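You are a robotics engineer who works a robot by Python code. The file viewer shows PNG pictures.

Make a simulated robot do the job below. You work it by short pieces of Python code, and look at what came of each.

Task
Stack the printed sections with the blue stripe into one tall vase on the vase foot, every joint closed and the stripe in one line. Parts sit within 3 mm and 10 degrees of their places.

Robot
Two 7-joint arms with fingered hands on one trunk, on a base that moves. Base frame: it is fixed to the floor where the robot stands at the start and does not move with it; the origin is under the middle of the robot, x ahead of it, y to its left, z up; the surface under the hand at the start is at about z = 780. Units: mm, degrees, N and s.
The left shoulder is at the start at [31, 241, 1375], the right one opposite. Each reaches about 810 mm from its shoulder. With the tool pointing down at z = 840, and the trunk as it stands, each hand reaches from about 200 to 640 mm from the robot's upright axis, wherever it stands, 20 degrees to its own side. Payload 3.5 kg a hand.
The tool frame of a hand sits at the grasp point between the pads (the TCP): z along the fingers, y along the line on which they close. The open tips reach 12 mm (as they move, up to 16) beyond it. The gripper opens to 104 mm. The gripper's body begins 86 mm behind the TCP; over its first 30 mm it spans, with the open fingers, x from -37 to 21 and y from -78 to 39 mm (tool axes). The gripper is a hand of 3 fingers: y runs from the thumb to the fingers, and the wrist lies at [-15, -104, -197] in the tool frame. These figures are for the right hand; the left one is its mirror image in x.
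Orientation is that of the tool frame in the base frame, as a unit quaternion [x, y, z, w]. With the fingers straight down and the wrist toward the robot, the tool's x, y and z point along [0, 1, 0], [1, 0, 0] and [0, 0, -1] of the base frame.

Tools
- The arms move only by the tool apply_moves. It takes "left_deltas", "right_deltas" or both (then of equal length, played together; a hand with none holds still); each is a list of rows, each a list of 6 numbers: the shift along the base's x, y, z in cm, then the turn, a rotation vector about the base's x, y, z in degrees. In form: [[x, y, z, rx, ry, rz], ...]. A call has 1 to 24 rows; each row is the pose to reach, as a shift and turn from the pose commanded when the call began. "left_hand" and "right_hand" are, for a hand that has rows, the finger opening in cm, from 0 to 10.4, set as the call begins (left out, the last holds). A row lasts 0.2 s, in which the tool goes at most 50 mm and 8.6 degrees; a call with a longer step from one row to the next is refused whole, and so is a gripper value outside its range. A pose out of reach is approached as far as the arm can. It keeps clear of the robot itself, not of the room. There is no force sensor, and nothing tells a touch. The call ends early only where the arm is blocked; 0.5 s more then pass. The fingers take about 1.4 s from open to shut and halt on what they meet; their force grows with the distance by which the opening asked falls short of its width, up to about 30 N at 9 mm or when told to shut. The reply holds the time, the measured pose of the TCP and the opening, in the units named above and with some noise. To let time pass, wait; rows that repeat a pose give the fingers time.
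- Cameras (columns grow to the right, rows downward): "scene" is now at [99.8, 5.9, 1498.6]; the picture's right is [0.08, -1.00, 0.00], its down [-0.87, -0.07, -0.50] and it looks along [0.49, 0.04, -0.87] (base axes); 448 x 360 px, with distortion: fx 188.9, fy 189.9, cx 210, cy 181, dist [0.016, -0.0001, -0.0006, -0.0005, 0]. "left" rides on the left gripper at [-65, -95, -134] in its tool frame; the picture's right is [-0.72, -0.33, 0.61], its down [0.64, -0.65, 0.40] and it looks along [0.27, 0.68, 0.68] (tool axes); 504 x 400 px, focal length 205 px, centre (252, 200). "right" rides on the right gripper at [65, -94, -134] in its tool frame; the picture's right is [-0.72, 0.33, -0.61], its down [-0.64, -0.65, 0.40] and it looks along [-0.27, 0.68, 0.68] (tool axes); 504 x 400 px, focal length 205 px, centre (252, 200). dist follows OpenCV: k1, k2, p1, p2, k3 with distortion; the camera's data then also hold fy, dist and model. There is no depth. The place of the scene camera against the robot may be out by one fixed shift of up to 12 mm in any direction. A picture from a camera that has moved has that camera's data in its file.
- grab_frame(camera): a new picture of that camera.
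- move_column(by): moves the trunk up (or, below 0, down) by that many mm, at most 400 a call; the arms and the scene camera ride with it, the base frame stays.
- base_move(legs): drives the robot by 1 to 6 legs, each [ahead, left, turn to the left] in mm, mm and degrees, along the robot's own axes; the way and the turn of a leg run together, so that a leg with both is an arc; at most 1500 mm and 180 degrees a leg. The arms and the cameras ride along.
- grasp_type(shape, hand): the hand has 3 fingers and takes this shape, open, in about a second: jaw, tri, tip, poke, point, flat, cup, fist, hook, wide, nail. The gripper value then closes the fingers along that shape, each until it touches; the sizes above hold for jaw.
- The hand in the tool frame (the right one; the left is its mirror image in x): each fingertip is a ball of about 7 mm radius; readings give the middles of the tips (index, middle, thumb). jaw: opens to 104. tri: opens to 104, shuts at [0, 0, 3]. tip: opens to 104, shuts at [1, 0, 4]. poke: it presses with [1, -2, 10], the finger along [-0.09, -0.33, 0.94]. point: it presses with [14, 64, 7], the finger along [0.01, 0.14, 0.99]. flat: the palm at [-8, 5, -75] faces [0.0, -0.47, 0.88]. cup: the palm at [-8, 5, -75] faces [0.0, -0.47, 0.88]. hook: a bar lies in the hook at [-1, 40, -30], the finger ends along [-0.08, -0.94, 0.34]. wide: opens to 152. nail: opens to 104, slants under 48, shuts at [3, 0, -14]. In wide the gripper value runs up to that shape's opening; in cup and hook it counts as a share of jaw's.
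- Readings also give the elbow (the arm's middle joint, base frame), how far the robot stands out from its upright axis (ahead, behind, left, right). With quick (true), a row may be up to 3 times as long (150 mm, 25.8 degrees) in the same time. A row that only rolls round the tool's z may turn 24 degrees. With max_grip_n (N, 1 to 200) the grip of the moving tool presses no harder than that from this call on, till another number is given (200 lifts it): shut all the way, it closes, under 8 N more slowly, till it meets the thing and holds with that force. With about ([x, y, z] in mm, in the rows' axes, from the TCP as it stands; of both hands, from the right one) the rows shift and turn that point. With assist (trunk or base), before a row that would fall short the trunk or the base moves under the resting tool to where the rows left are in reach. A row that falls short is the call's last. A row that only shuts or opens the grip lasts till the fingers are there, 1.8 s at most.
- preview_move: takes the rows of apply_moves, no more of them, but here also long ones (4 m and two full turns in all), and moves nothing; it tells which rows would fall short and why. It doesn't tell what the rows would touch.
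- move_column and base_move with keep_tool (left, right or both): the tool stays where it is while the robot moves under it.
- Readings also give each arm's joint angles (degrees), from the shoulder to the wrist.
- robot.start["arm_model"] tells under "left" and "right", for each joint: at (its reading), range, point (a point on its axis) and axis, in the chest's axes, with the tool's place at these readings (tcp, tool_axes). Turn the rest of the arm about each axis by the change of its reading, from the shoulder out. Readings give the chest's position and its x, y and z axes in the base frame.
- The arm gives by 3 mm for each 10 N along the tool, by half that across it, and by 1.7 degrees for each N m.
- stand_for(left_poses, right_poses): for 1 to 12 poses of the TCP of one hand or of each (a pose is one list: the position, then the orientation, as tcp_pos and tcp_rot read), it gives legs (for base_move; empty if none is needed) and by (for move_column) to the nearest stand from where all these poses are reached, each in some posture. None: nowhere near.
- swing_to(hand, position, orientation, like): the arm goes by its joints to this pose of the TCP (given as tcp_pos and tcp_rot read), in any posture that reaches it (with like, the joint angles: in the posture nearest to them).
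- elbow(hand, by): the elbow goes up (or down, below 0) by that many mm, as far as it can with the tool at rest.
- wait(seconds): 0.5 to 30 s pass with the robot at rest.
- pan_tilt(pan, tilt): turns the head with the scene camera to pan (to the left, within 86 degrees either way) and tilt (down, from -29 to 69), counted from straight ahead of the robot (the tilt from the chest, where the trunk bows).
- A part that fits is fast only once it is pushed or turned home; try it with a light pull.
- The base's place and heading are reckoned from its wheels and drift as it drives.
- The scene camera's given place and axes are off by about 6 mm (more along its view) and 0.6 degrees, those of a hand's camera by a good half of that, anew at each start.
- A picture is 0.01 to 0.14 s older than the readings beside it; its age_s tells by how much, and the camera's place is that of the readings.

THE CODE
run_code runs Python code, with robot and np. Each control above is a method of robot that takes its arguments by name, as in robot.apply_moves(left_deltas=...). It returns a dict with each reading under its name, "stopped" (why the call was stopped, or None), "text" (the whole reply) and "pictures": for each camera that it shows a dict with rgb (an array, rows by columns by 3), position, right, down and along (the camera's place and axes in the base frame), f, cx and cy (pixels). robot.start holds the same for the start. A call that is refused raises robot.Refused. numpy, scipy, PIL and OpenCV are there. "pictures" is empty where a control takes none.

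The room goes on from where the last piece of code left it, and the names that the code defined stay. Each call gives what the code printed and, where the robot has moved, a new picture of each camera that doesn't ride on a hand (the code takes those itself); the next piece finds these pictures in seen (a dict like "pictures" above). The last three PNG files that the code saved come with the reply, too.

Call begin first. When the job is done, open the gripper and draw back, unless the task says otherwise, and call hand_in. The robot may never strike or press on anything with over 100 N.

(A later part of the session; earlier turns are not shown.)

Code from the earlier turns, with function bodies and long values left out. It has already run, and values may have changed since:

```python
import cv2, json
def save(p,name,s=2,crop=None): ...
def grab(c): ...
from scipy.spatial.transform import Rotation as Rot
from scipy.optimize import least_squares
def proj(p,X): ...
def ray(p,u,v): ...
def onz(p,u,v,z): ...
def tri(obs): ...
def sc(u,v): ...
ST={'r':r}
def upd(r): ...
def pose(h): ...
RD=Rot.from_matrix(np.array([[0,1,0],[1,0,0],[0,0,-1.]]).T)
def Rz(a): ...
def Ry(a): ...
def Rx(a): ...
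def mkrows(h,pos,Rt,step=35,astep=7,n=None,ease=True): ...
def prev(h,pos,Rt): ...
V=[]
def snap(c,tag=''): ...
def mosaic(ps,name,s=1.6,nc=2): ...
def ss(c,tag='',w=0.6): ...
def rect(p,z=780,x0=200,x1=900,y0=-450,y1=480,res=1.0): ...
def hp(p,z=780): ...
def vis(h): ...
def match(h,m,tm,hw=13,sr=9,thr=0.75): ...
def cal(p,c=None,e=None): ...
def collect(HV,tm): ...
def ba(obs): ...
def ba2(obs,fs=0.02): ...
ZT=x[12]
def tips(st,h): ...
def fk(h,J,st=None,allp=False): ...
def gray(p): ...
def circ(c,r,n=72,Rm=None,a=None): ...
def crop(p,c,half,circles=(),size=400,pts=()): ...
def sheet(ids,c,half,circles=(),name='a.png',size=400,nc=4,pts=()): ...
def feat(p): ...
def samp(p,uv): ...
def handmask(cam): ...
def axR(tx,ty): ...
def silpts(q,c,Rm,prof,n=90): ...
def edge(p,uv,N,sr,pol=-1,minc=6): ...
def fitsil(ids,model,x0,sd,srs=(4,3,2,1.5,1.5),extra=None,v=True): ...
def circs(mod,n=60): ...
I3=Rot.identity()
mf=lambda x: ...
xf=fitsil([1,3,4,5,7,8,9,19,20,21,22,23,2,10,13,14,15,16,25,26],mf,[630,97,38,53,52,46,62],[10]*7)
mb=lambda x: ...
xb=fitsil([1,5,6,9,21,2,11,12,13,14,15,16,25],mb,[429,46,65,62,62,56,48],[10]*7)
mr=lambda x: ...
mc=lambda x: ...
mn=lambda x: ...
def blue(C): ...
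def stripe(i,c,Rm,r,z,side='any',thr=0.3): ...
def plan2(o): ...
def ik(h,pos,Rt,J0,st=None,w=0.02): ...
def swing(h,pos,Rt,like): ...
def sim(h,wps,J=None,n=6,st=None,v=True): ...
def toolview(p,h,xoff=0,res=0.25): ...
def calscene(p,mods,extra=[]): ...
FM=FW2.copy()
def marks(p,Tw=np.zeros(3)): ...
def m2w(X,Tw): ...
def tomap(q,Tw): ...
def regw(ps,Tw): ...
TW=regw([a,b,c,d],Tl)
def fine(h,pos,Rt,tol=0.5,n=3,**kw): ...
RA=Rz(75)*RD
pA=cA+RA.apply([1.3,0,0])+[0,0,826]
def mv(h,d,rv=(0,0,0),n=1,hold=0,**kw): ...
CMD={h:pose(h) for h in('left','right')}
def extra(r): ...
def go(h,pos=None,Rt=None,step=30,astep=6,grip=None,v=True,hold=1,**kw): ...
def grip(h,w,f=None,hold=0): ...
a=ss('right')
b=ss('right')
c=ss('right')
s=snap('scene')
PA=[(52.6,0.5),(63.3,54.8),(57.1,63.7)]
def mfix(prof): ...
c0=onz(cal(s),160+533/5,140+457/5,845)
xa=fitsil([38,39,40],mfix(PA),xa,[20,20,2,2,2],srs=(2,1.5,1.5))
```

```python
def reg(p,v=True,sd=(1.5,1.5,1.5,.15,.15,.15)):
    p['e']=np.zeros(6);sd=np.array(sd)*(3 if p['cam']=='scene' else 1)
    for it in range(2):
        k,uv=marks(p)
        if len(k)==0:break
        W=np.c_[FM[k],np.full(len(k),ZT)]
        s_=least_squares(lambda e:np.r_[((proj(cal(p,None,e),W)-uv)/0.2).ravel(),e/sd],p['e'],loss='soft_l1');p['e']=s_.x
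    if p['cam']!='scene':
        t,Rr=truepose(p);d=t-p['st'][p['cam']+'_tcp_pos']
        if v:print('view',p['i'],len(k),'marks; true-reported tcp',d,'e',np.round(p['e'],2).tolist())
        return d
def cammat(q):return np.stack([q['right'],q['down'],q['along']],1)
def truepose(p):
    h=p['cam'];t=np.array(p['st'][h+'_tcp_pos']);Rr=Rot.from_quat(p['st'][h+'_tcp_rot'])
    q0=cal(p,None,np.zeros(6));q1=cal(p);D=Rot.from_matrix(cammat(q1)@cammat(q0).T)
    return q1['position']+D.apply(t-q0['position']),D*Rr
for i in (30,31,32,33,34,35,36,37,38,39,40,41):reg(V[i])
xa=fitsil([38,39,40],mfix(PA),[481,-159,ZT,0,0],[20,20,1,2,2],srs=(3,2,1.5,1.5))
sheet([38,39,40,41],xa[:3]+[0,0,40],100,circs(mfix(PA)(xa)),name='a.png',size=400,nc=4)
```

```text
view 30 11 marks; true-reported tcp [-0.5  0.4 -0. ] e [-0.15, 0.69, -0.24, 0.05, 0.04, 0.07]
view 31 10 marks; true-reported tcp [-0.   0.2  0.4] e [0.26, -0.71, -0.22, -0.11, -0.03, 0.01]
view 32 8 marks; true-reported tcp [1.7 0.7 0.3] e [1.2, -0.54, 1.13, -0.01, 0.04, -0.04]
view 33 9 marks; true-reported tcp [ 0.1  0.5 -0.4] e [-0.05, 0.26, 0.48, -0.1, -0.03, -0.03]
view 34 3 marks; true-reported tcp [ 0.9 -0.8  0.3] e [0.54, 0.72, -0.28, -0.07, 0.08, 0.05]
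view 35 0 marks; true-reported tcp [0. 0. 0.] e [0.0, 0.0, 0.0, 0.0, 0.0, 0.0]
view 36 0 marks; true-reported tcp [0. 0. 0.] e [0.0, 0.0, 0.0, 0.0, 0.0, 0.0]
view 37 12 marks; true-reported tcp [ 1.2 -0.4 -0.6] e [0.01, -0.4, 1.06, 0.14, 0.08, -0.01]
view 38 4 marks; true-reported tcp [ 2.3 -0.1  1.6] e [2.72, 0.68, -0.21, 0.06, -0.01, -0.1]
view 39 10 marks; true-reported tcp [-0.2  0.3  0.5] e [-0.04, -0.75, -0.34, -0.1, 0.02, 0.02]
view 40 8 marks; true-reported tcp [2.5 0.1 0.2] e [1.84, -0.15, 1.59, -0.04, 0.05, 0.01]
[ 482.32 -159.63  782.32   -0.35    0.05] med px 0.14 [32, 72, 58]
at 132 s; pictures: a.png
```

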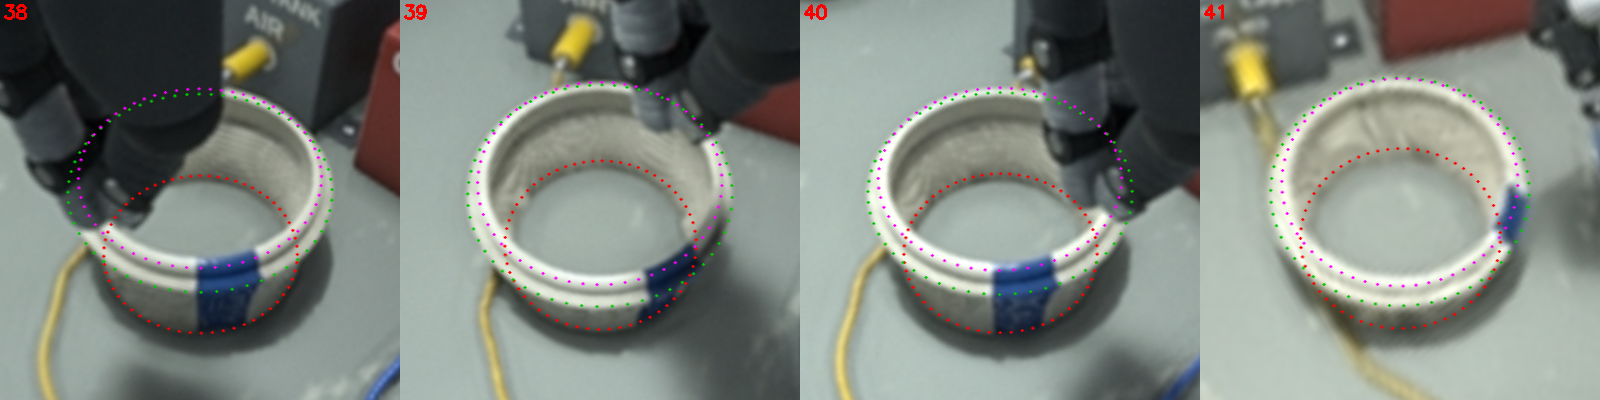

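```python
pA=np.array([xa[0]-1.5,xa[1],826])+RA.apply([1.3,0,0])
go('right',pA+[0,0,90],RA,grip=152,hold=5,max_grip_n=200)
go('right',pA+[0,0,45],RA,step=15);a=ss('right');reg(a)
go('right',pA+[0,0,22],RA,step=8);b=ss('right');reg(b)
sheet([a['i'],b['i']],xa[:3]+[0,0,40],110,circs(mfix(PA)(xa)),name='a.png',size=600,nc=2)
print(ST['r']['right_fingertips'])
```

```text
right at [ 479.  -159.5  916.6] err [-0.6 -0.2  0.6] [-0.2  0.1 -0.1] w 151.4 J [ 30.9  44.6 -39.6 111.9  70.7 -69.2 -32.9] elb [ 251.7 -438.7 1079.1] 
right at [ 479.3 -160.4  872.9] err [-0.3 -1.1  1.9] [-0.2  0.1 -0.1] w 151.4 J [ 27.8  42.8 -41.4 106.4  68.7 -64.4 -38. ] elb [ 244.6 -429.6 1066.6] 
view 42 8 marks; true-reported tcp [ 1.2 -0.8  1.1] e [1.41, 0.58, -0.69, -0.05, 0.04, 0.02]
right at [ 478.  -160.5  847. ] err [-1.6 -1.2 -1. ] [-0.2  0.3 -0.1] w 151.4 J [ 26.3  41.6 -42.4 102.9  68.  -61.8 -41. ] elb [ 241.6 -426.  1061.6] 
view 43 4 marks; true-reported tcp [ 1.9 -0.7 -0.8] e [0.93, 1.63, 1.0, -0.04, -0.01, -0.05]
[[6.8, 82.3, -14.0], [-10.8, 83.2, -13.1], [0.3, -82.5, -15.3]]
at 138 s; pictures: scene, a.png
```

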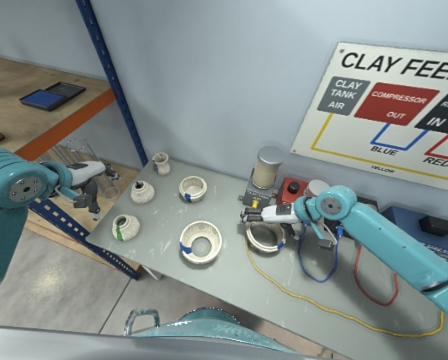

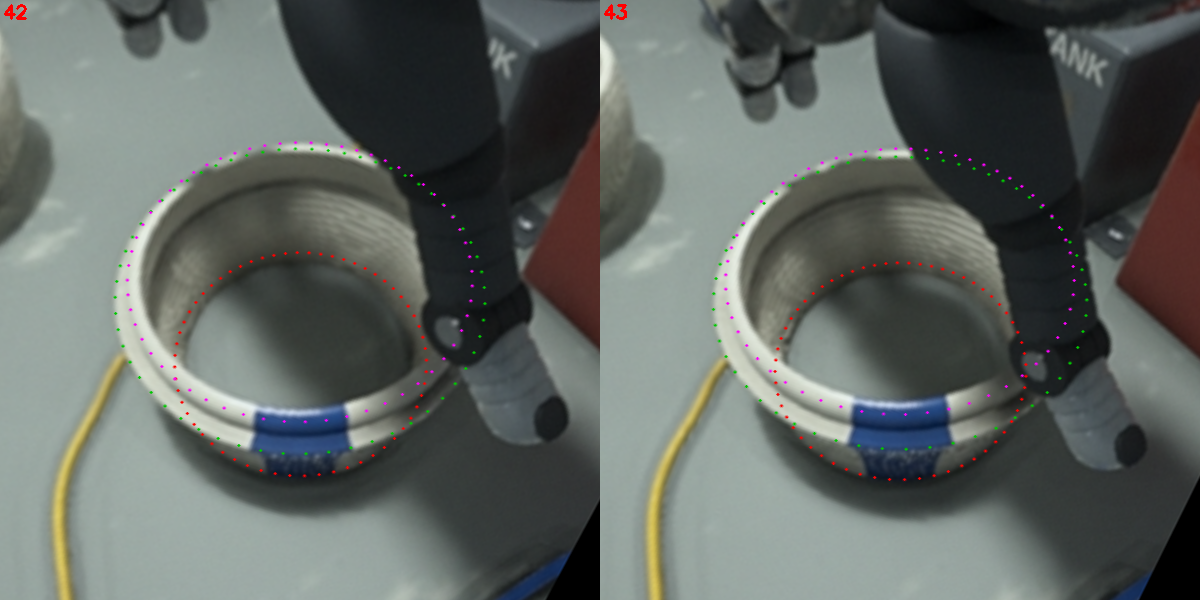

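```python
pA=pA+[0.5,1.5,0]
go('right',pA,RA,step=6);a=ss('right');reg(a)
sheet([a['i']],xa[:3]+[0,0,40],110,circs(mfix(PA)(xa)),name='a.png',size=700,nc=1)
```

```text
right at [ 479.5 -158.8  825.2] err [-0.6 -1.  -0.8] [-0.2  0.1 -0.1] w 151.4 J [ 25.3  40.1 -43.3  99.4  67.5 -59.5 -43.7] elb [ 236.6 -419.7 1055.9] 
view 44 4 marks; true-reported tcp [0.7 0.7 0.1] e [0.83, -0.29, 0.67, -0.01, -0.05, -0.03]
at 140 s; pictures: scene, a.png
```

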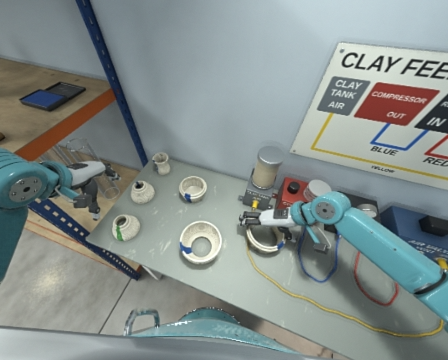

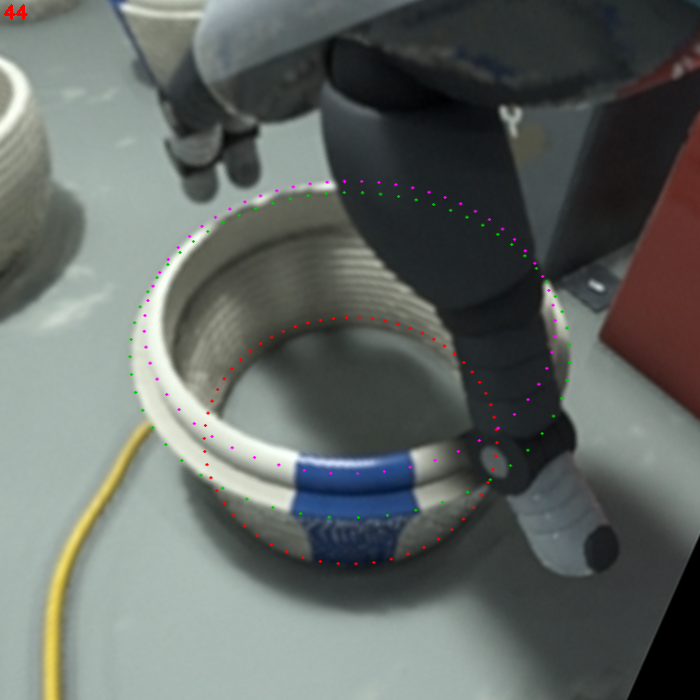

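```python
grip('right',132,14)
grip('right',0,14);upd(robot.wait(seconds=0.7));print(ST['r']['right_gripper_width'],ST['r']['right_fingertips'])
a=snap('right')
if ST['r']['right_gripper_width']>110:
    go('right',pA+[0,0,15],RA,step=5)
b=ss('right');print(ST['r']['right_gripper_width'],ST['r']['right_fingertips'])
i1=crop(a,xa[:3]+[0,0,40],110,circs(mfix(PA)(xa)),700)[0]
i2=crop(b,xa[:3]+[0,0,55],110,circs(mfix(PA)(xa+[0,0,15,0,0])),700)[0]
mosaic([i1,i2],'a.png',1)
```

```text
right w 131.7 [[5.9, 70.3, -5.2], [-10.8, 72.5, -5.6], [-0.4, -73.5, -5.7]] [ 479.6 -158.6  825.5] 
right w 125.6 [[5.8, 69.7, -3.8], [-11.0, 64.5, 1.0], [-0.2, -72.0, -5.8]] [ 478.1 -158.6  825.5] 
121.0 [[5.7, 68.4, -2.7], [-10.7, 63.9, 0.7], [0.8, -70.5, -4.4]]
right at [ 480.1 -158.5  841.3] err [ 0.  -0.7  0.3] [-0.2  0.1 -0.1] w 121.6 J [ 26.1  41.  -42.8 102.   67.6 -61.2 -41.5] elb [ 237.3 -424.3 1059.8] 
121.6 [[5.7, 68.4, -2.7], [-10.7, 63.9, 0.7], [-0.4, -68.8, -4.2]]
at 145 s; pictures: scene, a.png
```

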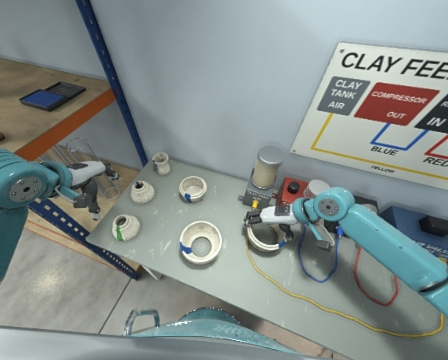

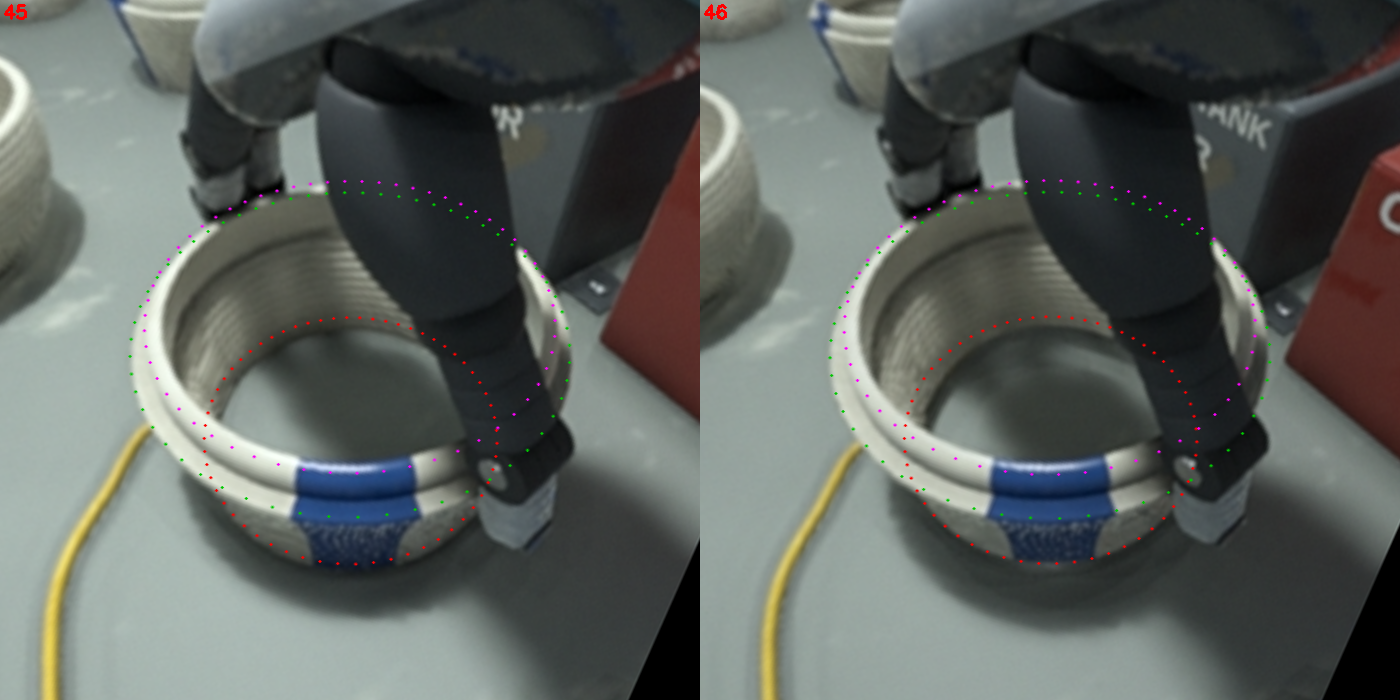

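```python
cF=np.array([xf[0],xf[1],ZT]);AZ=163.3
RP=Rz(75-(221.5-AZ))*RD
go('right',[478,-150,950],RA,step=20)
go('right',[545,0,955],Rz(42)*RD,step=20,astep=4)
go('right',[641,101,915],RP,step=20,astep=4)
go('left',[520,270,940],Rz(-25)*RD)
a=ss('right');b=snap('left');s=snap('scene')
for p in(a,b,s):reg(p)
print(ST['r']['right_fingertips'])
mosaic([a,b],'a.png',1.6)
```

```text
right at [ 478.9 -151.6  950.3] err [ 0.9 -1.6  0.3] [-0.2  0.1 -0.1] w 121.6 J [ 34.6  44.4 -39.  115.7  71.6 -73.2 -27.7] elb [ 264.2 -438.3 1088.8] 
right at [543.5   0.2 954.3] err [-1.5  0.2 -0.7] [-0.1  0.2 -0.3] w 120.9 J [ 42.3  14.6 -49.5 105.1  30.8 -80.6  16.1] elb [ 330.2 -294.5 1049.3] 
right at [639.6  98.8 916.4] err [-1.4 -2.2  1.4] [-0.2  0.3 -0.1] w 121.3 J [ 58.3  -9.1 -63.2  58.9  18.  -67.1  44.3] elb [ 377.2 -167.9 1112.8] 
left at [520.5 271.3 938.5] err [ 0.5  1.3 -1.5] [ 0.   0.  -0.1] w 104.0 J [ 10.3  36.1  -5.7 119.7  41.9 -78.8  -1.1] elb [ 183.6  415.1 1030.9] 
view 47 4 marks; true-reported tcp [-0.3  0.4 -1.3] e [-1.04, 0.44, 0.65, 0.02, -0.03, 0.05]
view 48 8 marks; true-reported tcp [ 0.1 -0.6 -0.3] e [0.32, 0.15, 0.14, 0.21, 0.11, 0.25]
[[6.1, 68.6, -3.7], [-10.8, 64.0, 1.5], [-0.6, -67.9, -2.7]]
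at 154 s; pictures: scene, a.png
```

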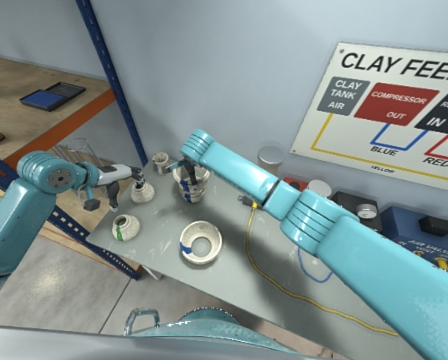

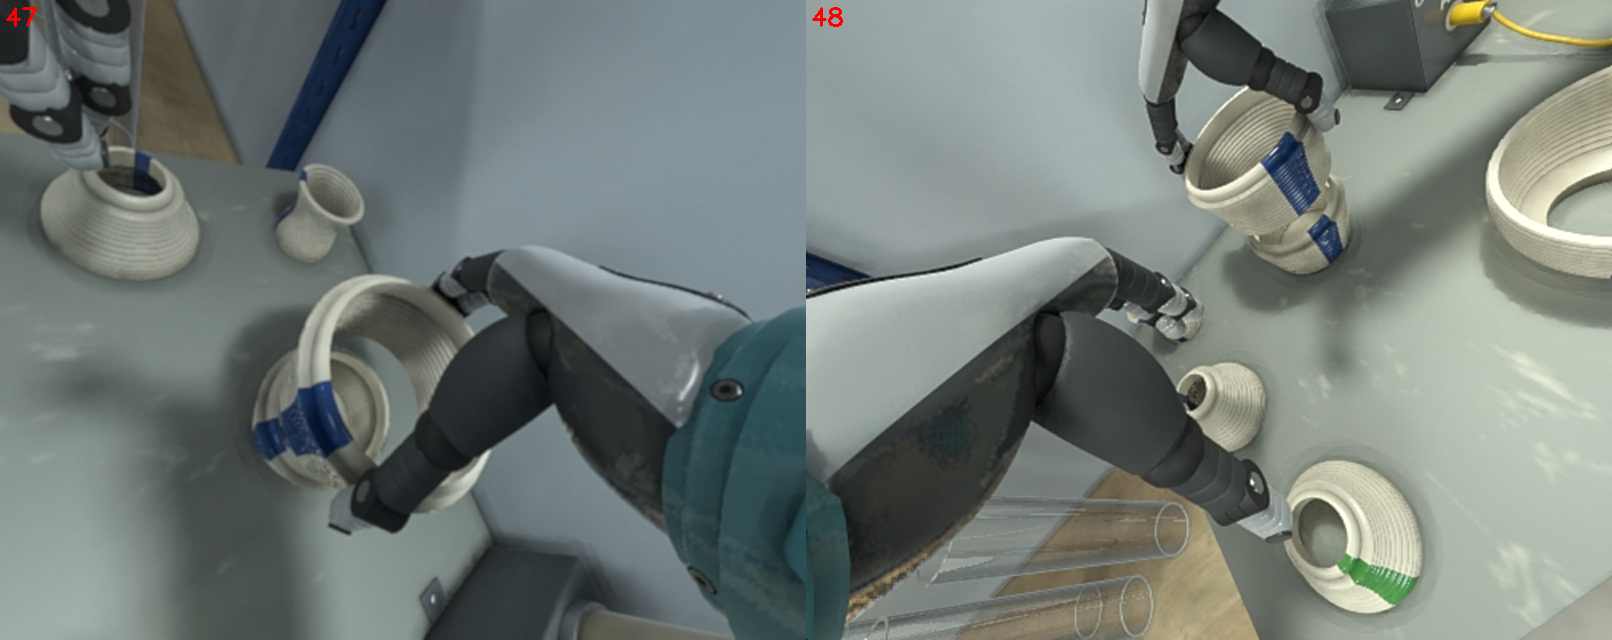

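```python
t,Rr=truepose(a)
xh=fitsil([47,48,49],mfix(PA),[t[0]+1,t[1],t[2]-43,0,0],[5,5,5,3,3],srs=(3,2,1.5,1.5))
PF=mf(xf)[2]
print('foot now');fitsil([47,48,49],mfix(PF),[*cF,0,0],[5,5,.1,.01,.01],srs=(1.5,1.5))
print([stripe(i,xh[:3],axR(*xh[3:]),60.5,42,'out') for i in (47,48)],[stripe(i,cF,I3,50.5,42,'out') for i in (47,48)])
sheet([47,48,49],cF+[0,0,100],120,circs(mfix(PA)(xh))+circs(mf(xf)),name='a.png',size=600,nc=3);
```

```text
[641.85  97.47 870.06  -1.15  -1.22] med px 0.20 [36, 54, 33]
foot now
[641.48 100.8  780.69  -0.    -0.  ] med px 0.22 [45, 38, 46]
[(np.float64(162.2), 21.0), (np.float64(160.2), 23.0)] [(np.float64(164.2), 25.0), (np.float64(167.2), 16.0)]
at 154 s; pictures: a.png
```

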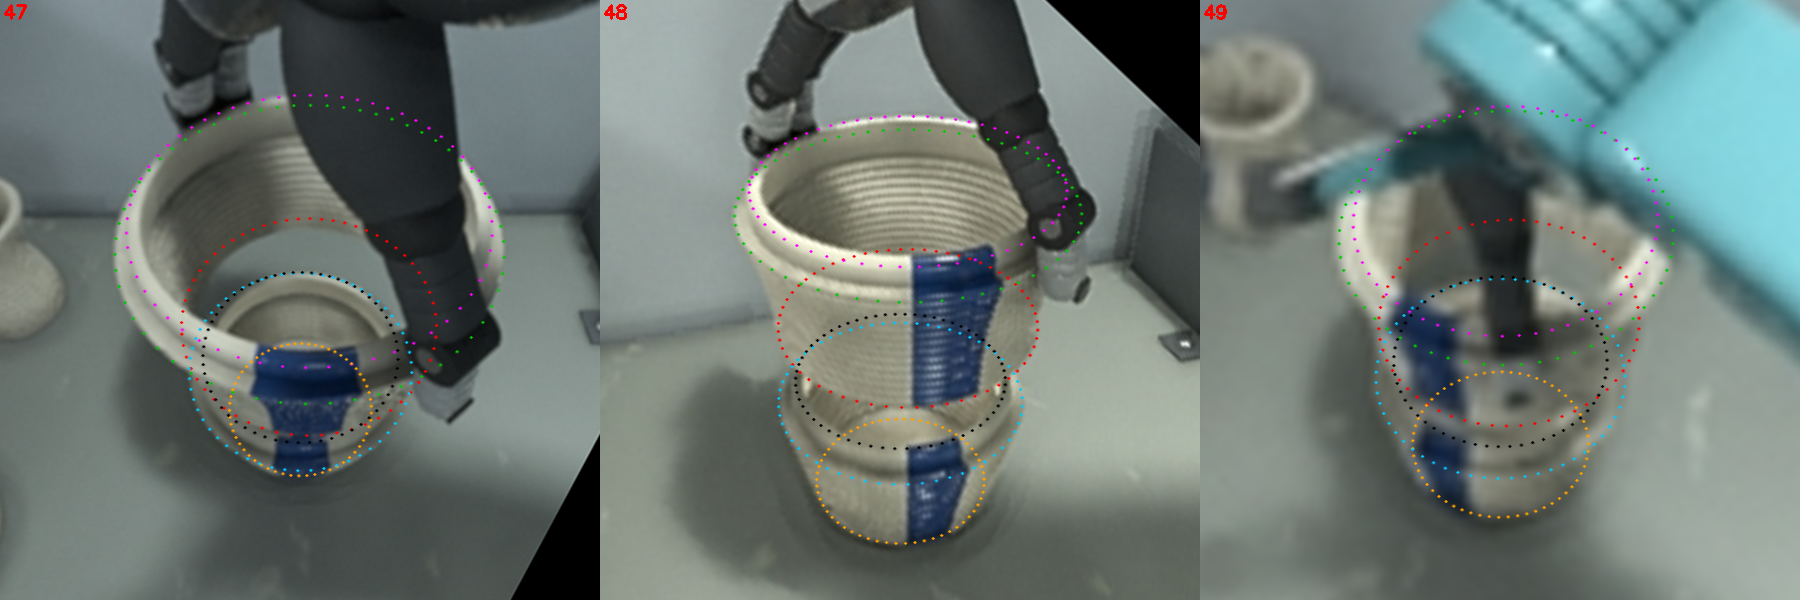

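```python
def moveheld(h,x,target,dyaw=0,ktilt=1,**kw):
    p0,R0=CMD[h];pm,Rm=pose(h)
    D=Rz(dyaw)*axR(-ktilt*x[3],-ktilt*x[4])
    c=np.array(x[:3]);newm=np.array(target)+D.apply(pm-c)
    return go(h,p0+(newm-pm),D*R0,**kw)
cF=np.array([641.8,100.9,ZT])
moveheld('right',xh,[*cF[:2],848],dyaw=1,step=6)
a=ss('right');b=snap('left')
for p in(a,b):reg(p)
xh=fitsil([a['i'],b['i']],mfix(PA),[*cF[:2],848,0,0],[5,5,5,3,3],srs=(2,1.5,1.5))
sheet([a['i'],b['i']],cF+[0,0,80],100,circs(mfix(PA)(xh))+circs(mf(xf)),name='a.png',size=800,nc=3);
```

```text
right at [639.9 102.1 892.4] err [-2.  -1.4 -0.6] [-0.3 -0.  -0.1] w 121.2 J [ 61.9  -8.  -72.6  54.5  26.2 -60.2  48.2] elb [ 384.6 -171.2 1122.6] 
view 50 3 marks; true-reported tcp [-0.4  0.8 -1.1] e [-1.22, -0.31, 0.49, -0.08, -0.02, 0.09]
view 51 8 marks; true-reported tcp [ 0.2  0.6 -1. ] e [-0.07, 1.11, 0.73, 0.09, 0.07, -0.01]
[641.63  99.9  847.67  -0.63  -0.34] med px 0.15 [44, 55]
at 157 s; pictures: scene
```

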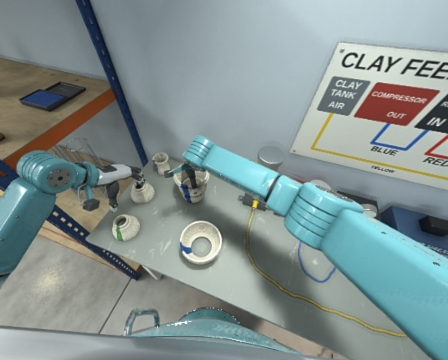

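```python
sheet([a['i'],b['i']],cF+[0,0,80],100,circs(mfix(PA)(xh))+circs(mf(xf)),name='b.png',size=750,nc=2);
```

```text
at 157 s; pictures: b.png
```

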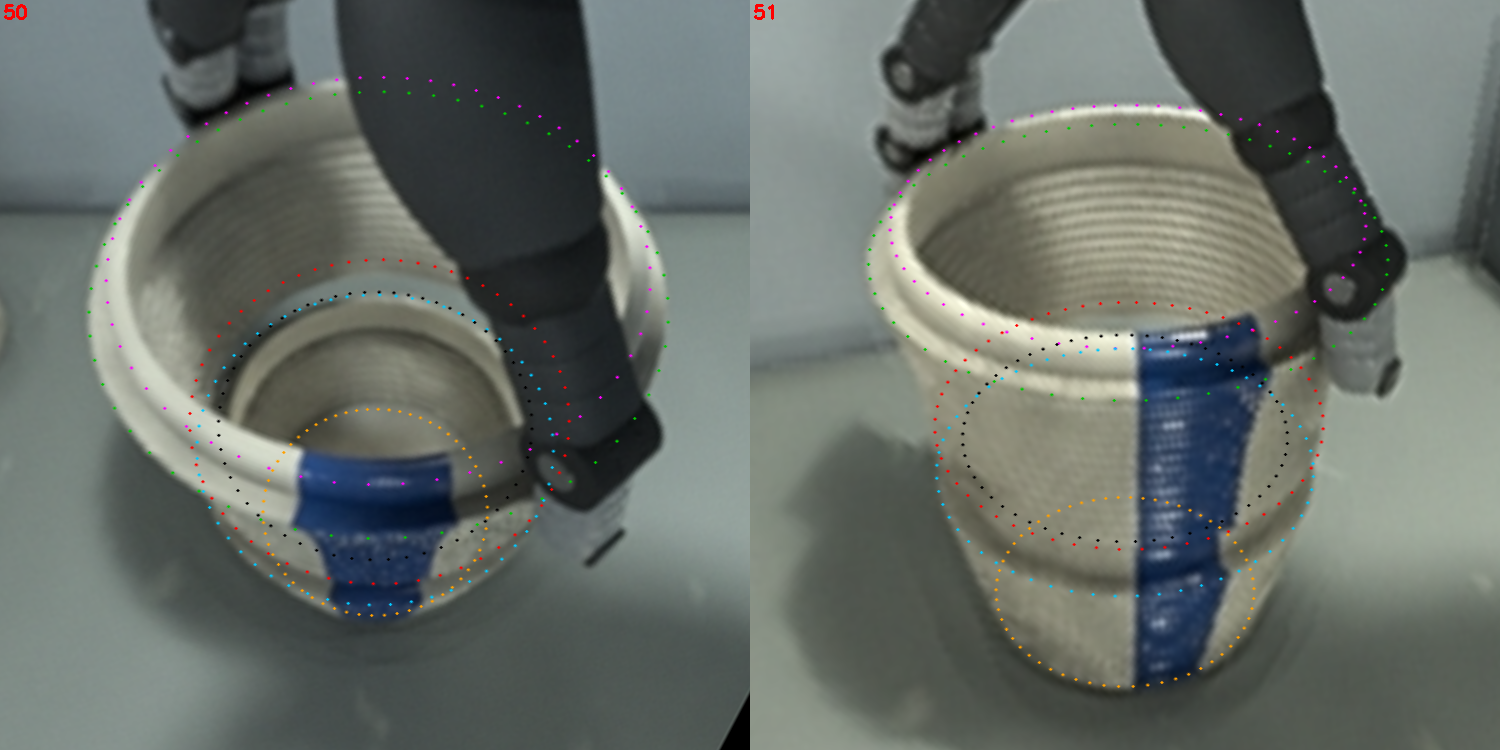

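```python
moveheld('right',xh,[*cF[:2],844],ktilt=0.6,step=3)
go('right',CMD['right'][0]+[0,0,-10],step=2)
a=ss('right');b=snap('left')
for p in(a,b):reg(p)
xh=fitsil([a['i'],b['i']],mfix(PA),[*cF[:2],834,0,0],[5,5,5,3,3],srs=(2,1.5,1.5))
print(ST['r']['right_fingertips'],pose('right')[0])
sheet([a['i'],b['i']],cF+[0,0,70],100,circs(mfix(PA)(xh))[1:],name='b.png',size=750,nc=2);
```

```text
right at [641.2 102.2 889.4] err [-1.1 -2.   0. ] [-0.2  0.2 -0.2] w 121.6 J [ 63.6  -7.9 -76.3  53.   29.7 -58.1  49.9] elb [ 390.4 -173.3 1130.5] 
right at [641.1 102.9 878.9] err [-1.2 -1.3 -0.5] [-0.2  0.2  0. ] w 121.2 J [ 66.5  -8.  -84.   51.2  34.7 -54.5  53.9] elb [ 392.8 -172.3 1139.8] 
view 52 3 marks; true-reported tcp [-1.5  0.5 -0.1] e [-1.05, 0.05, -0.99, -0.07, -0.03, 0.07]
view 53 7 marks; true-reported tcp [ 0.2  0.6 -0.9] e [0.08, 1.1, 0.68, 0.09, 0.04, 0.05]
[640.43 101.77 833.82  -0.39   0.96] med px 0.21 [41, 43]
[[5.8, 68.0, -3.4], [-11.0, 63.7, 2.5], [0.1, -69.3, -3.7]] [641.2 102.8 878.9]
at 160 s; pictures: scene, b.png
```

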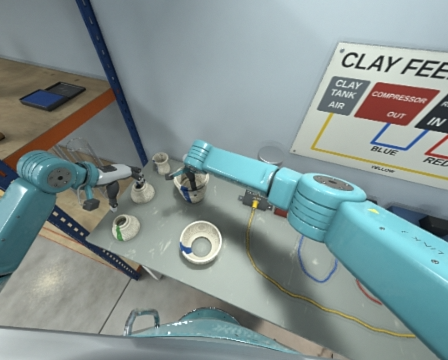

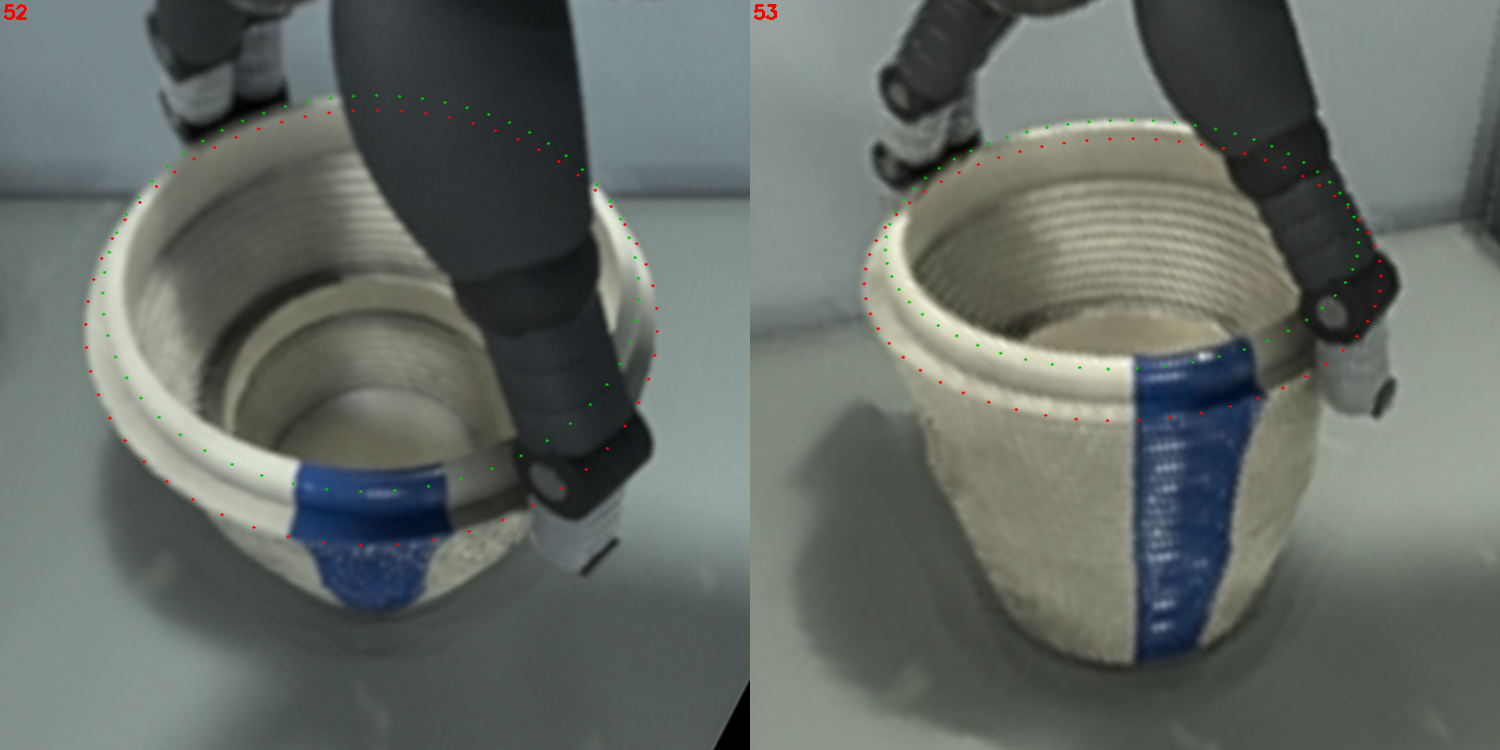

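```python
go('right',CMD['right'][0]+[0,0,-1.5],step=1)
grip('right',135);grip('right',152)
go('right',CMD['right'][0]+[0,0,50],step=10)
a=ss('right')
go('right',[560,0,980],Rz(30)*RD);c=ss('right');b=snap('left')
for p in(a,b,c):reg(p)
PFA=[(39.1,.5-53.3),(63.3,54.8),(57.1,63.7)]
xh=fitsil([a['i'],b['i'],c['i']],mfix(PFA),[*cF[:2],834,0,0],[5,5,5,3,3],srs=(2,1.5,1.5))
sheet([a['i'],b['i'],c['i']],cF+[0,0,70],100,circs(mfix(PFA)(xh)),name='b.png',size=520,nc=3);
```

```text
right at [641.9 102.3 878.7] err [-0.4 -1.9  0.8] [-0.1  0.1 -0.1] w 121.3 J [ 66.5  -8.2 -83.9  50.6  34.7 -54.2  53.7] elb [ 392.7 -167.9 1139.2] 
right w 135.0 [[5.8, 74.0, -7.0], [-11.0, 74.9, -5.5], [-1.5, -74.1, -6.8]] [641.4 103.2 877.4] 
right w 151.2 [[5.7, 83.8, -13.9], [-10.8, 83.2, -13.9], [0.8, -82.8, -14.6]] [641.4 103.3 877.5] 
right at [643.1 104.  929.2] err [ 0.8 -0.2  1.3] [-0.2  0.2  0. ] w 151.3 J [ 72.6  -5.2 -85.   59.   39.7 -60.4  55.9] elb [ 407.1 -184.1 1165.2] 
right at [559.8  -1.8 978.6] err [-0.2 -1.8 -1.4] [ 0.2  0.  -0.3] w 151.3 J [ 75.8  24.  -86.6 105.2  42.2 -67.8  56.8] elb [ 405.5 -338.  1182.8] 
view 54 3 marks; true-reported tcp [ 1.3  1.4 -1.4] e [-0.86, -0.94, 1.88, 0.05, -0.02, 0.01]
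view 56 10 marks; true-reported tcp [ 0.1  0.8 -0.8] e [-0.12, 1.25, 0.52, 0.09, 0.02, -0.05]
view 55 9 marks; true-reported tcp [ 1.5 -0.  -0.3] e [0.44, -0.26, 1.28, -0.01, 0.1, 0.02]
[643.87 101.71 832.99  -0.26  -0.88] med px 0.20 [40, 79, 78]
at 168 s; pictures: scene, b.png
```

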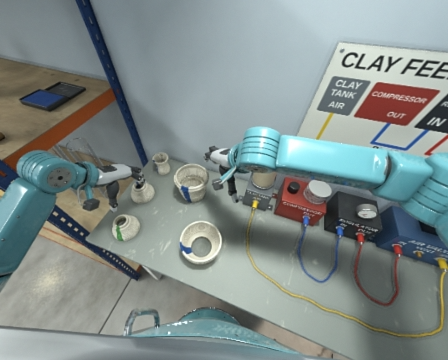

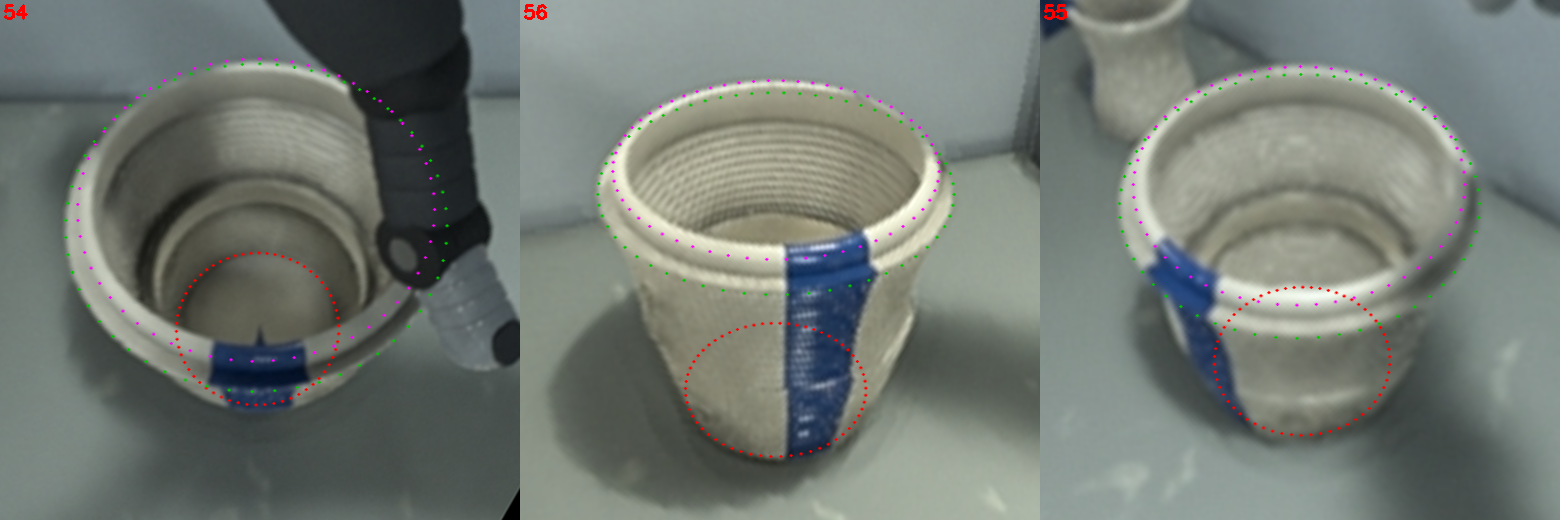

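```python
def fitstack(ids,profs,x0,sd=3,srs=(2,1.5,1.5),zsd=2):
    # every part has its own x,y,z (no tilt); the outline is taken part by part and hidden stretches are dropped
    x=np.array(x0,float);x0=x.copy();Q={i:cal(V[i]) for i in ids}
    for sr in srs:
        O=[]
        for i in ids:
            hull=[]
            for j,pr in enumerate(profs):
                k,a,uv,N=silpts(Q[i],x[j],I3,pr,120);hull.append((k,a,uv,N))
            for j,(k,a,uv,N) in enumerate(hull):
                e,ok=edge(V[i],uv,N,sr)
                for j2,h2 in enumerate(hull):
                    if j2!=j:
                        cnt=h2[2].astype(np.float32).reshape(-1,1,2)
                        ok&=np.array([cv2.pointPolygonTest(cnt,(float(u),float(v)),True)<-0.7 for u,v in uv])
                pr=np.array(profs[j]);O.append((i,j,np.c_[pr[k,0]*np.cos(a),pr[k,0]*np.sin(a),pr[k,1]][ok],e[ok],N[ok]))
        def res(y):
            y=y.reshape(-1,3);r=[np.sum((proj(Q[i],L_+y[j])-e)*N,1)/0.3 for i,j,L_,e,N in O if len(e)]
            w=np.tile([sd,sd,zsd],(len(y),1)).astype(float);w[0,2]=0.05
            return np.concatenate(r+[((y-x0)/w).ravel()])
        s_=least_squares(res,x.ravel(),loss='cauchy');x=s_.x.reshape(-1,3)
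    sdv=np.sqrt(np.diag(np.linalg.inv(s_.jac.T@s_.jac))).reshape(-1,3)
    for j in range(len(x)):print(j,x[j],'+-',np.round(sdv[j],2),sum(len(o[3]) for o in O if o[1]==j))
    return x
xs=fitstack([54,55,56],[PF,PA],[cF,[*cF[:2],833.5]])
cB=np.array([xb[0],xb[1],ZT])
# stripe bookkeeping for the turn-over
for yaw_pick in (0,15,30,45,60,75):
    Rp=Rz(yaw_pick)*RD;sv=Rp.inv().apply([np.cos(np.radians(113.8)),np.sin(np.radians(113.8)),0])
    sw=(Rx(90)*RD).apply(sv);sl=(Rx(-90)*RD).inv().apply(sw);sf=RD.apply(sl)
    print(yaw_pick,'place yaw with no relative roll',(AZ-np.degrees(np.arctan2(sf[1],sf[0]))+180)%360-180)
```

```text
0 [643.6 101.7 780.6] +- [0.3 0.2 0.1] 65
1 [643.3 101.9 833.4] +- [0.2 0.1 0.1] 187
0 place yaw with no relative roll -82.89999999999998
15 place yaw with no relative roll -97.89999999999998
30 place yaw with no relative roll -112.89999999999998
45 place yaw with no relative roll -127.89999999999998
60 place yaw with no relative roll -142.89999999999998
75 place yaw with no relative roll -157.89999999999998
at 168 s; pictures: none, as the robot has not moved
```

```python
cF=np.array([643.4,101.8,ZT])
RB=Rz(-35)*RD
pB=cB+RB.apply([-1.3,0,0])+[0,0,56.5]
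Jl=sim('left',[(pB+[0,0,60],RB),(pB,RB),(pB+[0,0,130],RB)])
Jr=sim('right',[([480,-150,1000],Rz(50)*RD)],J=[44,15,-48,103,31,-82,16])
for phi in (0,20,45):
    for HP in ([470,20,980],[500,20,1030]):
        print(phi,HP)
        sim('left',[(np.array(HP)+[0,10,0],Rx(-90)*Rz(-phi)*RD)],J=Jl)
        sim('right',[(np.array(HP)+[0,-100,0],Rx(90)*Rz(phi+60)*RD),(np.array(HP)+[0,-10,0],Rx(90)*Rz(phi+60)*RD)],J=Jr)
```

```text
left [431.1  45.9 897.1] err 0.0 minj6 80 [  7.1  13.4 -37.4 127.2   8.  -83.7   8.8] elb [169.6 293.6 978.1] wr [ 354.2  118.2 1094.4]
left [431.1  45.9 837.1] err 0.0 minj6 71 [  3.3  14.9 -38.3 118.1   6.3 -70.8   8.1] elb [149.9 301.  977.7] wr [ 354.2  118.2 1034.4]
left [431.1  45.9 967.1] err 0.0 minj6 75 [ 14.5   9.4 -36.  135.1  10.8 -99.9  10. ] elb [208.4 273.1 982.4] wr [ 354.2  118.2 1164.3]
right [ 480. -150. 1000.] err 0.0 minj6 81 [ 32.2  43.1 -32.2 129.1  55.5 -80.8   5.1] elb [ 261.3 -435.2 1081.3] wr [ 424.4 -239.7 1197.2]
0 [470, 20, 980]
left [470.  30. 980.] err 0.0 minj6 62 [ -9.6 -10.8   6.2 108.3  79.6 -62.1   3.2] elb [ 88.8 187.5 979.3] wr [365.5 227.2 964.9]
right [470. -80. 980.] err 0.1 minj6 53 [  5.5   5.6  -0.4  75.5 131.2 -81.  -76. ] elb [ 166.9 -269.4  974.6] wr [ 430.9 -277.3  882.1]
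right [470.  10. 980.] err 0.0 minj6 75 [  5.9  -3.   -6.4  74.9 125.5 -74.5 -80.8] elb [ 168.8 -221.3  974. ] wr [ 430.9 -187.3  882.1]
0 [500, 20, 1030]
left [ 500.   30. 1030.] err 0.0 minj6 66 [ -3.  -13.5   7.6 112.9  71.5 -66.   14.4] elb [123.  174.1 978.8] wr [ 395.6  227.2 1014.9]
right [ 500.  -80. 1030.] err 0.0 minj6 55 [  9.    5.5   0.3  82.1 129.2 -75.3 -67.6] elb [ 184.8 -269.3  977.2] wr [ 460.9 -277.3  932.1]
right [ 500.   10. 1030.] err 0.0 minj6 69 [  9.4  -3.1  -6.4  81.5 123.1 -68.8 -72.1] elb [ 186.7 -220.9  976.8] wr [ 460.9 -187.3  932.1]
20 [470, 20, 980]
left [470.  30. 980.] err 0.0 minj6 60 [ -7.   -8.2   5.2  98.7  98.3 -62.5 -26.6] elb [102.1 200.4 975.6] wr [377.  227.2 930.1]
right [470. -80. 980.] err 0.1 minj6 52 [ 13.6   6.1  -2.4  64.1 133.3 -94.6 -95.1] elb [ 208.6 -271.2  982.6] wr [ 466.7 -277.3  874.7]
right [470.  10. 980.] err 0.0 minj6 88 [  14.1   -2.4   -7.5   63.5  127.8  -88.  -100.1] elb [ 211.  -223.9  982. ] wr [ 466.8 -187.3  874.6]
20 [500, 20, 1030]
left [ 500.   30. 1030.] err 0.0 minj6 62 [ -1.8  -9.9   6.  104.3  90.7 -62.1 -14.7] elb [129.3 192.  975.2] wr [407.  227.2 980.1]
right [ 500.  -80. 1030.] err 0.1 minj6 55 [ 16.7   5.8  -1.2  70.9 132.8 -88.9 -87.1] elb [ 224.  -270.1  986.9] wr [ 496.7 -277.3  924.7]
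right [ 500.   10. 1030.] err 0.0 minj6 82 [ 17.1  -2.8  -6.8  70.3 127.  -82.4 -91.9] elb [ 226.2 -222.5  986.6] wr [ 496.8 -187.3  924.6]
45 [470, 20, 980]
left [470.  30. 980.] err 0.1 minj6 56 [ -0.1  -5.9   4.4  84.8 114.8 -73.1 -58.9] elb [138.1 211.9 972.6] wr [406.8 227.2 895.4]
right [470. -80. 980.] err 0.1 minj6 51 [  23.6    7.3   -6.5   52.5  131.6 -109.1 -118.6] elb [ 257.5 -275.4 1000.4] wr [ 511.6 -277.3  883.2]
right [470.  10. 980.] err 0.0 minj6 102 [  24.2   -1.2  -10.7   51.7  126.3 -101.9 -123.2] elb [ 260.7 -228.5  999.9] wr [ 511.7 -187.3  883.1]
45 [500, 20, 1030]
left [ 500.   30. 1030.] err 0.0 minj6 59 [  4.   -7.5   5.5  91.1 109.6 -69.8 -48.8] elb [159.3 204.1 974.5] wr [436.8 227.2 945.4]
right [ 500.  -80. 1030.] err 0.1 minj6 54 [  26.6    6.9   -4.7   58.7  132.7 -104.2 -110.2] elb [ 271.7 -274.6 1007.3] wr [ 541.6 -277.3  933.2]
right [ 500.   10. 1030.] err 0.0 minj6 97 [  27.1   -1.6   -9.4   58.   127.1  -97.2 -115. ] elb [ 274.8 -227.6 1006.9] wr [ 541.6 -187.3  933.1]
at 168 s; pictures: none, as the robot has not moved
```

```python
go('right',[490,-170,1020],Rz(55)*RD)
if ST['r']['right_elbow'][2]>1110: upd(robot.elbow(hand='right',by=float(1080-ST['r']['right_elbow'][2])));print(ST['r']['right_joint angles'])
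go('left',[470,170,950],RB)
upd(robot.grasp_type(shape='wide',hand='left'))
go('left',pB+[0,0,70],RB,grip=152)
a=ss('left');reg(a)
go('left',pB+[0,0,25],RB,step=10)
b=ss('left');reg(b);c=snap('right');reg(c)
PB=mb(xb)[2]
xb2=fitsil([a['i'],b['i'],c['i']],mfix(PB),[*cB,0,0],[5,5,.1,.1,.1],srs=(2,1.5,1.5))
print(ST['r']['left_fingertips'],ST['r']['left_gripper_width'])
sheet([a['i'],b['i'],c['i']],cB+[0,0,50],110,circs(mb(xb))[:1],name='a.png',size=520,nc=3);
```

```text
right at [ 488.1 -172.4 1019.9] err [-1.9 -2.4 -0.1] [ 0.   0.1 -0.1] w 151.3 J [ 81.1  63.9 -86.2 126.1  74.7 -50.3   9.5] elb [ 288.2 -498.2 1238.3] 
[32.7, 42.8, -25.0, 125.8, 63.7, -84.6, -4.6]
left at [470.9 170.3 946. ] err [ 0.9  0.3 -4. ] [-0.1 -0.1 -0.1] w 104.0 J [ 11.1  30.1 -17.4 131.5  35.  -85.6   3.1] elb [ 190.8  385.  1014.1] 
left at [430.2  45.8 904.7] err [-0.9 -0.1 -2.4] [-0.1  0.1 -0.1] w 151.7 J [  8.9  14.4 -38.6 128.4   8.9 -85.4  10.8] elb [178.5 298.  978. ] 
view 57 5 marks; true-reported tcp [-0.6  0.7  0.2] e [0.04, 0.56, -0.67, -0.05, -0.05, -0.19]
left at [432.3  48.2 859.1] err [ 1.2  2.3 -3. ] [-0.3 -0.  -0.1] w 151.7 J [  5.7  15.9 -39.1 121.5   7.8 -75.1   9.9] elb [164.9 304.5 979.3] 
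view 58 6 marks; true-reported tcp [-1.8 -0.4  0.5] e [1.02, -0.48, -1.51, -0.07, -0.0, -0.12]
view 59 4 marks; true-reported tcp [ 1.2  0.5 -0.2] e [0.48, -0.22, 1.06, -0.0, 0.08, 0.0]
[431.66  46.64 780.65   0.04   0.05] med px 0.29 [57, 43, 71]
[[-5.8, 81.7, -14.0], [11.1, 82.8, -13.0], [-0.3, -83.6, -16.2]] 151.7
at 179 s; pictures: scene, a.png
```

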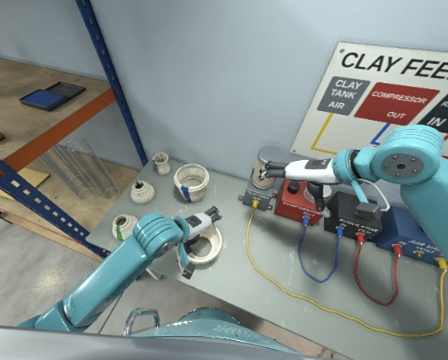

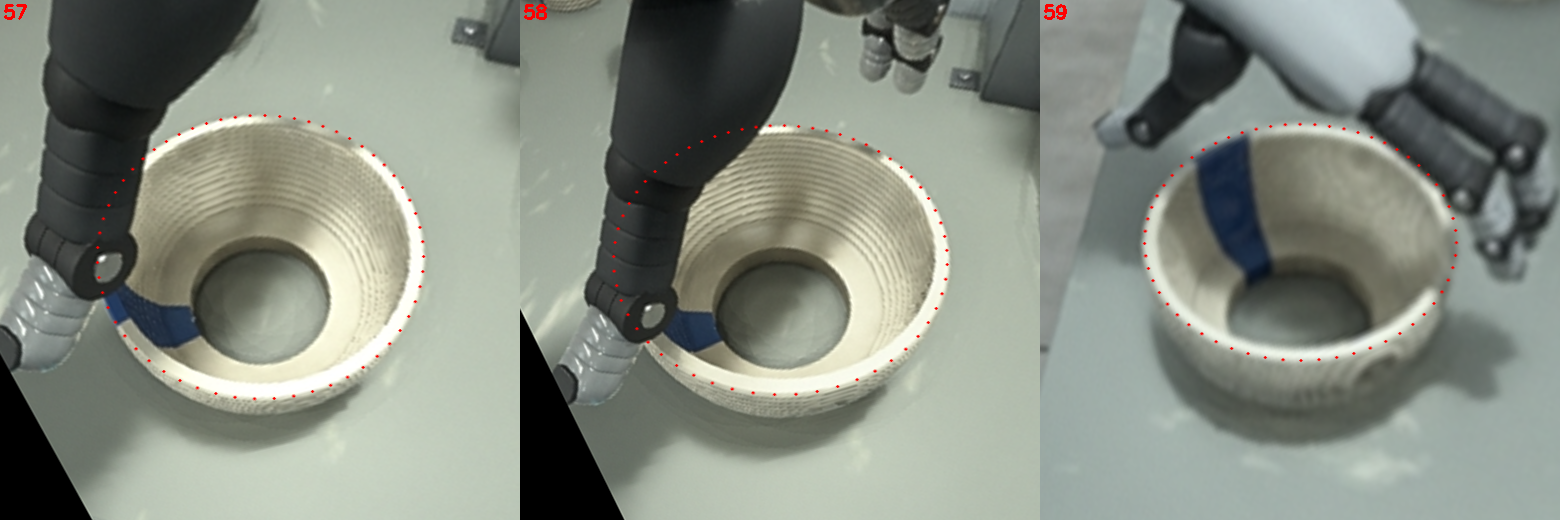

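```python
CMD['left']=(CMD['left'][0]+[0,0.8,-2.2],CMD['left'][1])
go('left',pB+[0.5,0,0],RB,step=6);a=ss('left');reg(a)
xb2=fitsil([a['i']],mfix(PB),[*cB,0,0],[5,5,.1,.1,.1],srs=(2,1.5,1.5))
grip('left',134,20)
if ST['r']['left_gripper_width']>130 and np.linalg.norm(xb2[:2]-cB[:2])<3:
    grip('left',0,20);upd(robot.wait(seconds=0.7));print(ST['r']['left_gripper_width'],ST['r']['left_fingertips'])
    if ST['r']['left_gripper_width']>110:go('left',pB+[0,0,25],RB,step=5)
b=ss('left');c=snap('right');reg(b);reg(c);print(ST['r']['left_gripper_width'],ST['r']['left_fingertips'])
xh=fitsil([b['i'],c['i']],mfix(PB),[*cB[:2],ZT+25,0,0],[5,5,5,4,4],srs=(3,2,1.5,1.5))
sheet([b['i'],c['i']],cB+[0,0,70],110,circs(mfix(PB)(xh))[:1],name='a.png',size=700,nc=2);
```

```text
left at [432.8  43.9 835.6] err [ 1.2 -2.  -1.5] [-0.2  0.  -0.1] w 151.7 J [  4.7  15.8 -39.7 117.5   6.8 -70.4   9.8] elb [154.8 304.3 979.2] 
view 60 4 marks; true-reported tcp [ 0.2 -0.1  0.6] e [0.06, -0.44, -0.2, -0.02, -0.18, -0.04]
[432.15  47.22 779.84   0.01   0.02] med px 0.09 [43]
left w 139.3 [[-5.8, 69.6, -4.9], [10.3, 73.4, -5.8], [-0.3, -75.0, -8.2]] [431.8  44.7 837.6] 
left w 139.3 [[-5.8, 69.6, -4.9], [10.3, 73.4, -5.8], [-0.3, -75.0, -8.2]] [431.9  44.7 837.6] 
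139.3 [[-5.8, 69.6, -4.9], [10.3, 73.4, -5.8], [-0.3, -75.0, -8.2]]
left at [432.5  44.7 861.5] err [ 1.4 -1.2 -0.6] [-0.3 -0.  -0.1] w 102.0 J [  6.   15.7 -39.1 121.7   7.8 -75.7  10. ] elb [160.8 304.2 978.4] 
view 61 5 marks; true-reported tcp [-0.5  0.   0.7] e [0.01, -0.36, -0.8, -0.06, -0.07, -0.11]
view 62 6 marks; true-reported tcp [ 1.2  0.7 -0.2] e [0.45, -0.54, 1.14, -0.04, 0.08, -0.0]
84.2 [[-6.0, 44.6, 4.0], [11.3, 46.0, 3.2], [0.1, -50.7, 2.6]]
[437.09  43.78 809.55  -1.55  -5.34] med px 0.34 [23, 37]
at 186 s; pictures: scene, a.png
```

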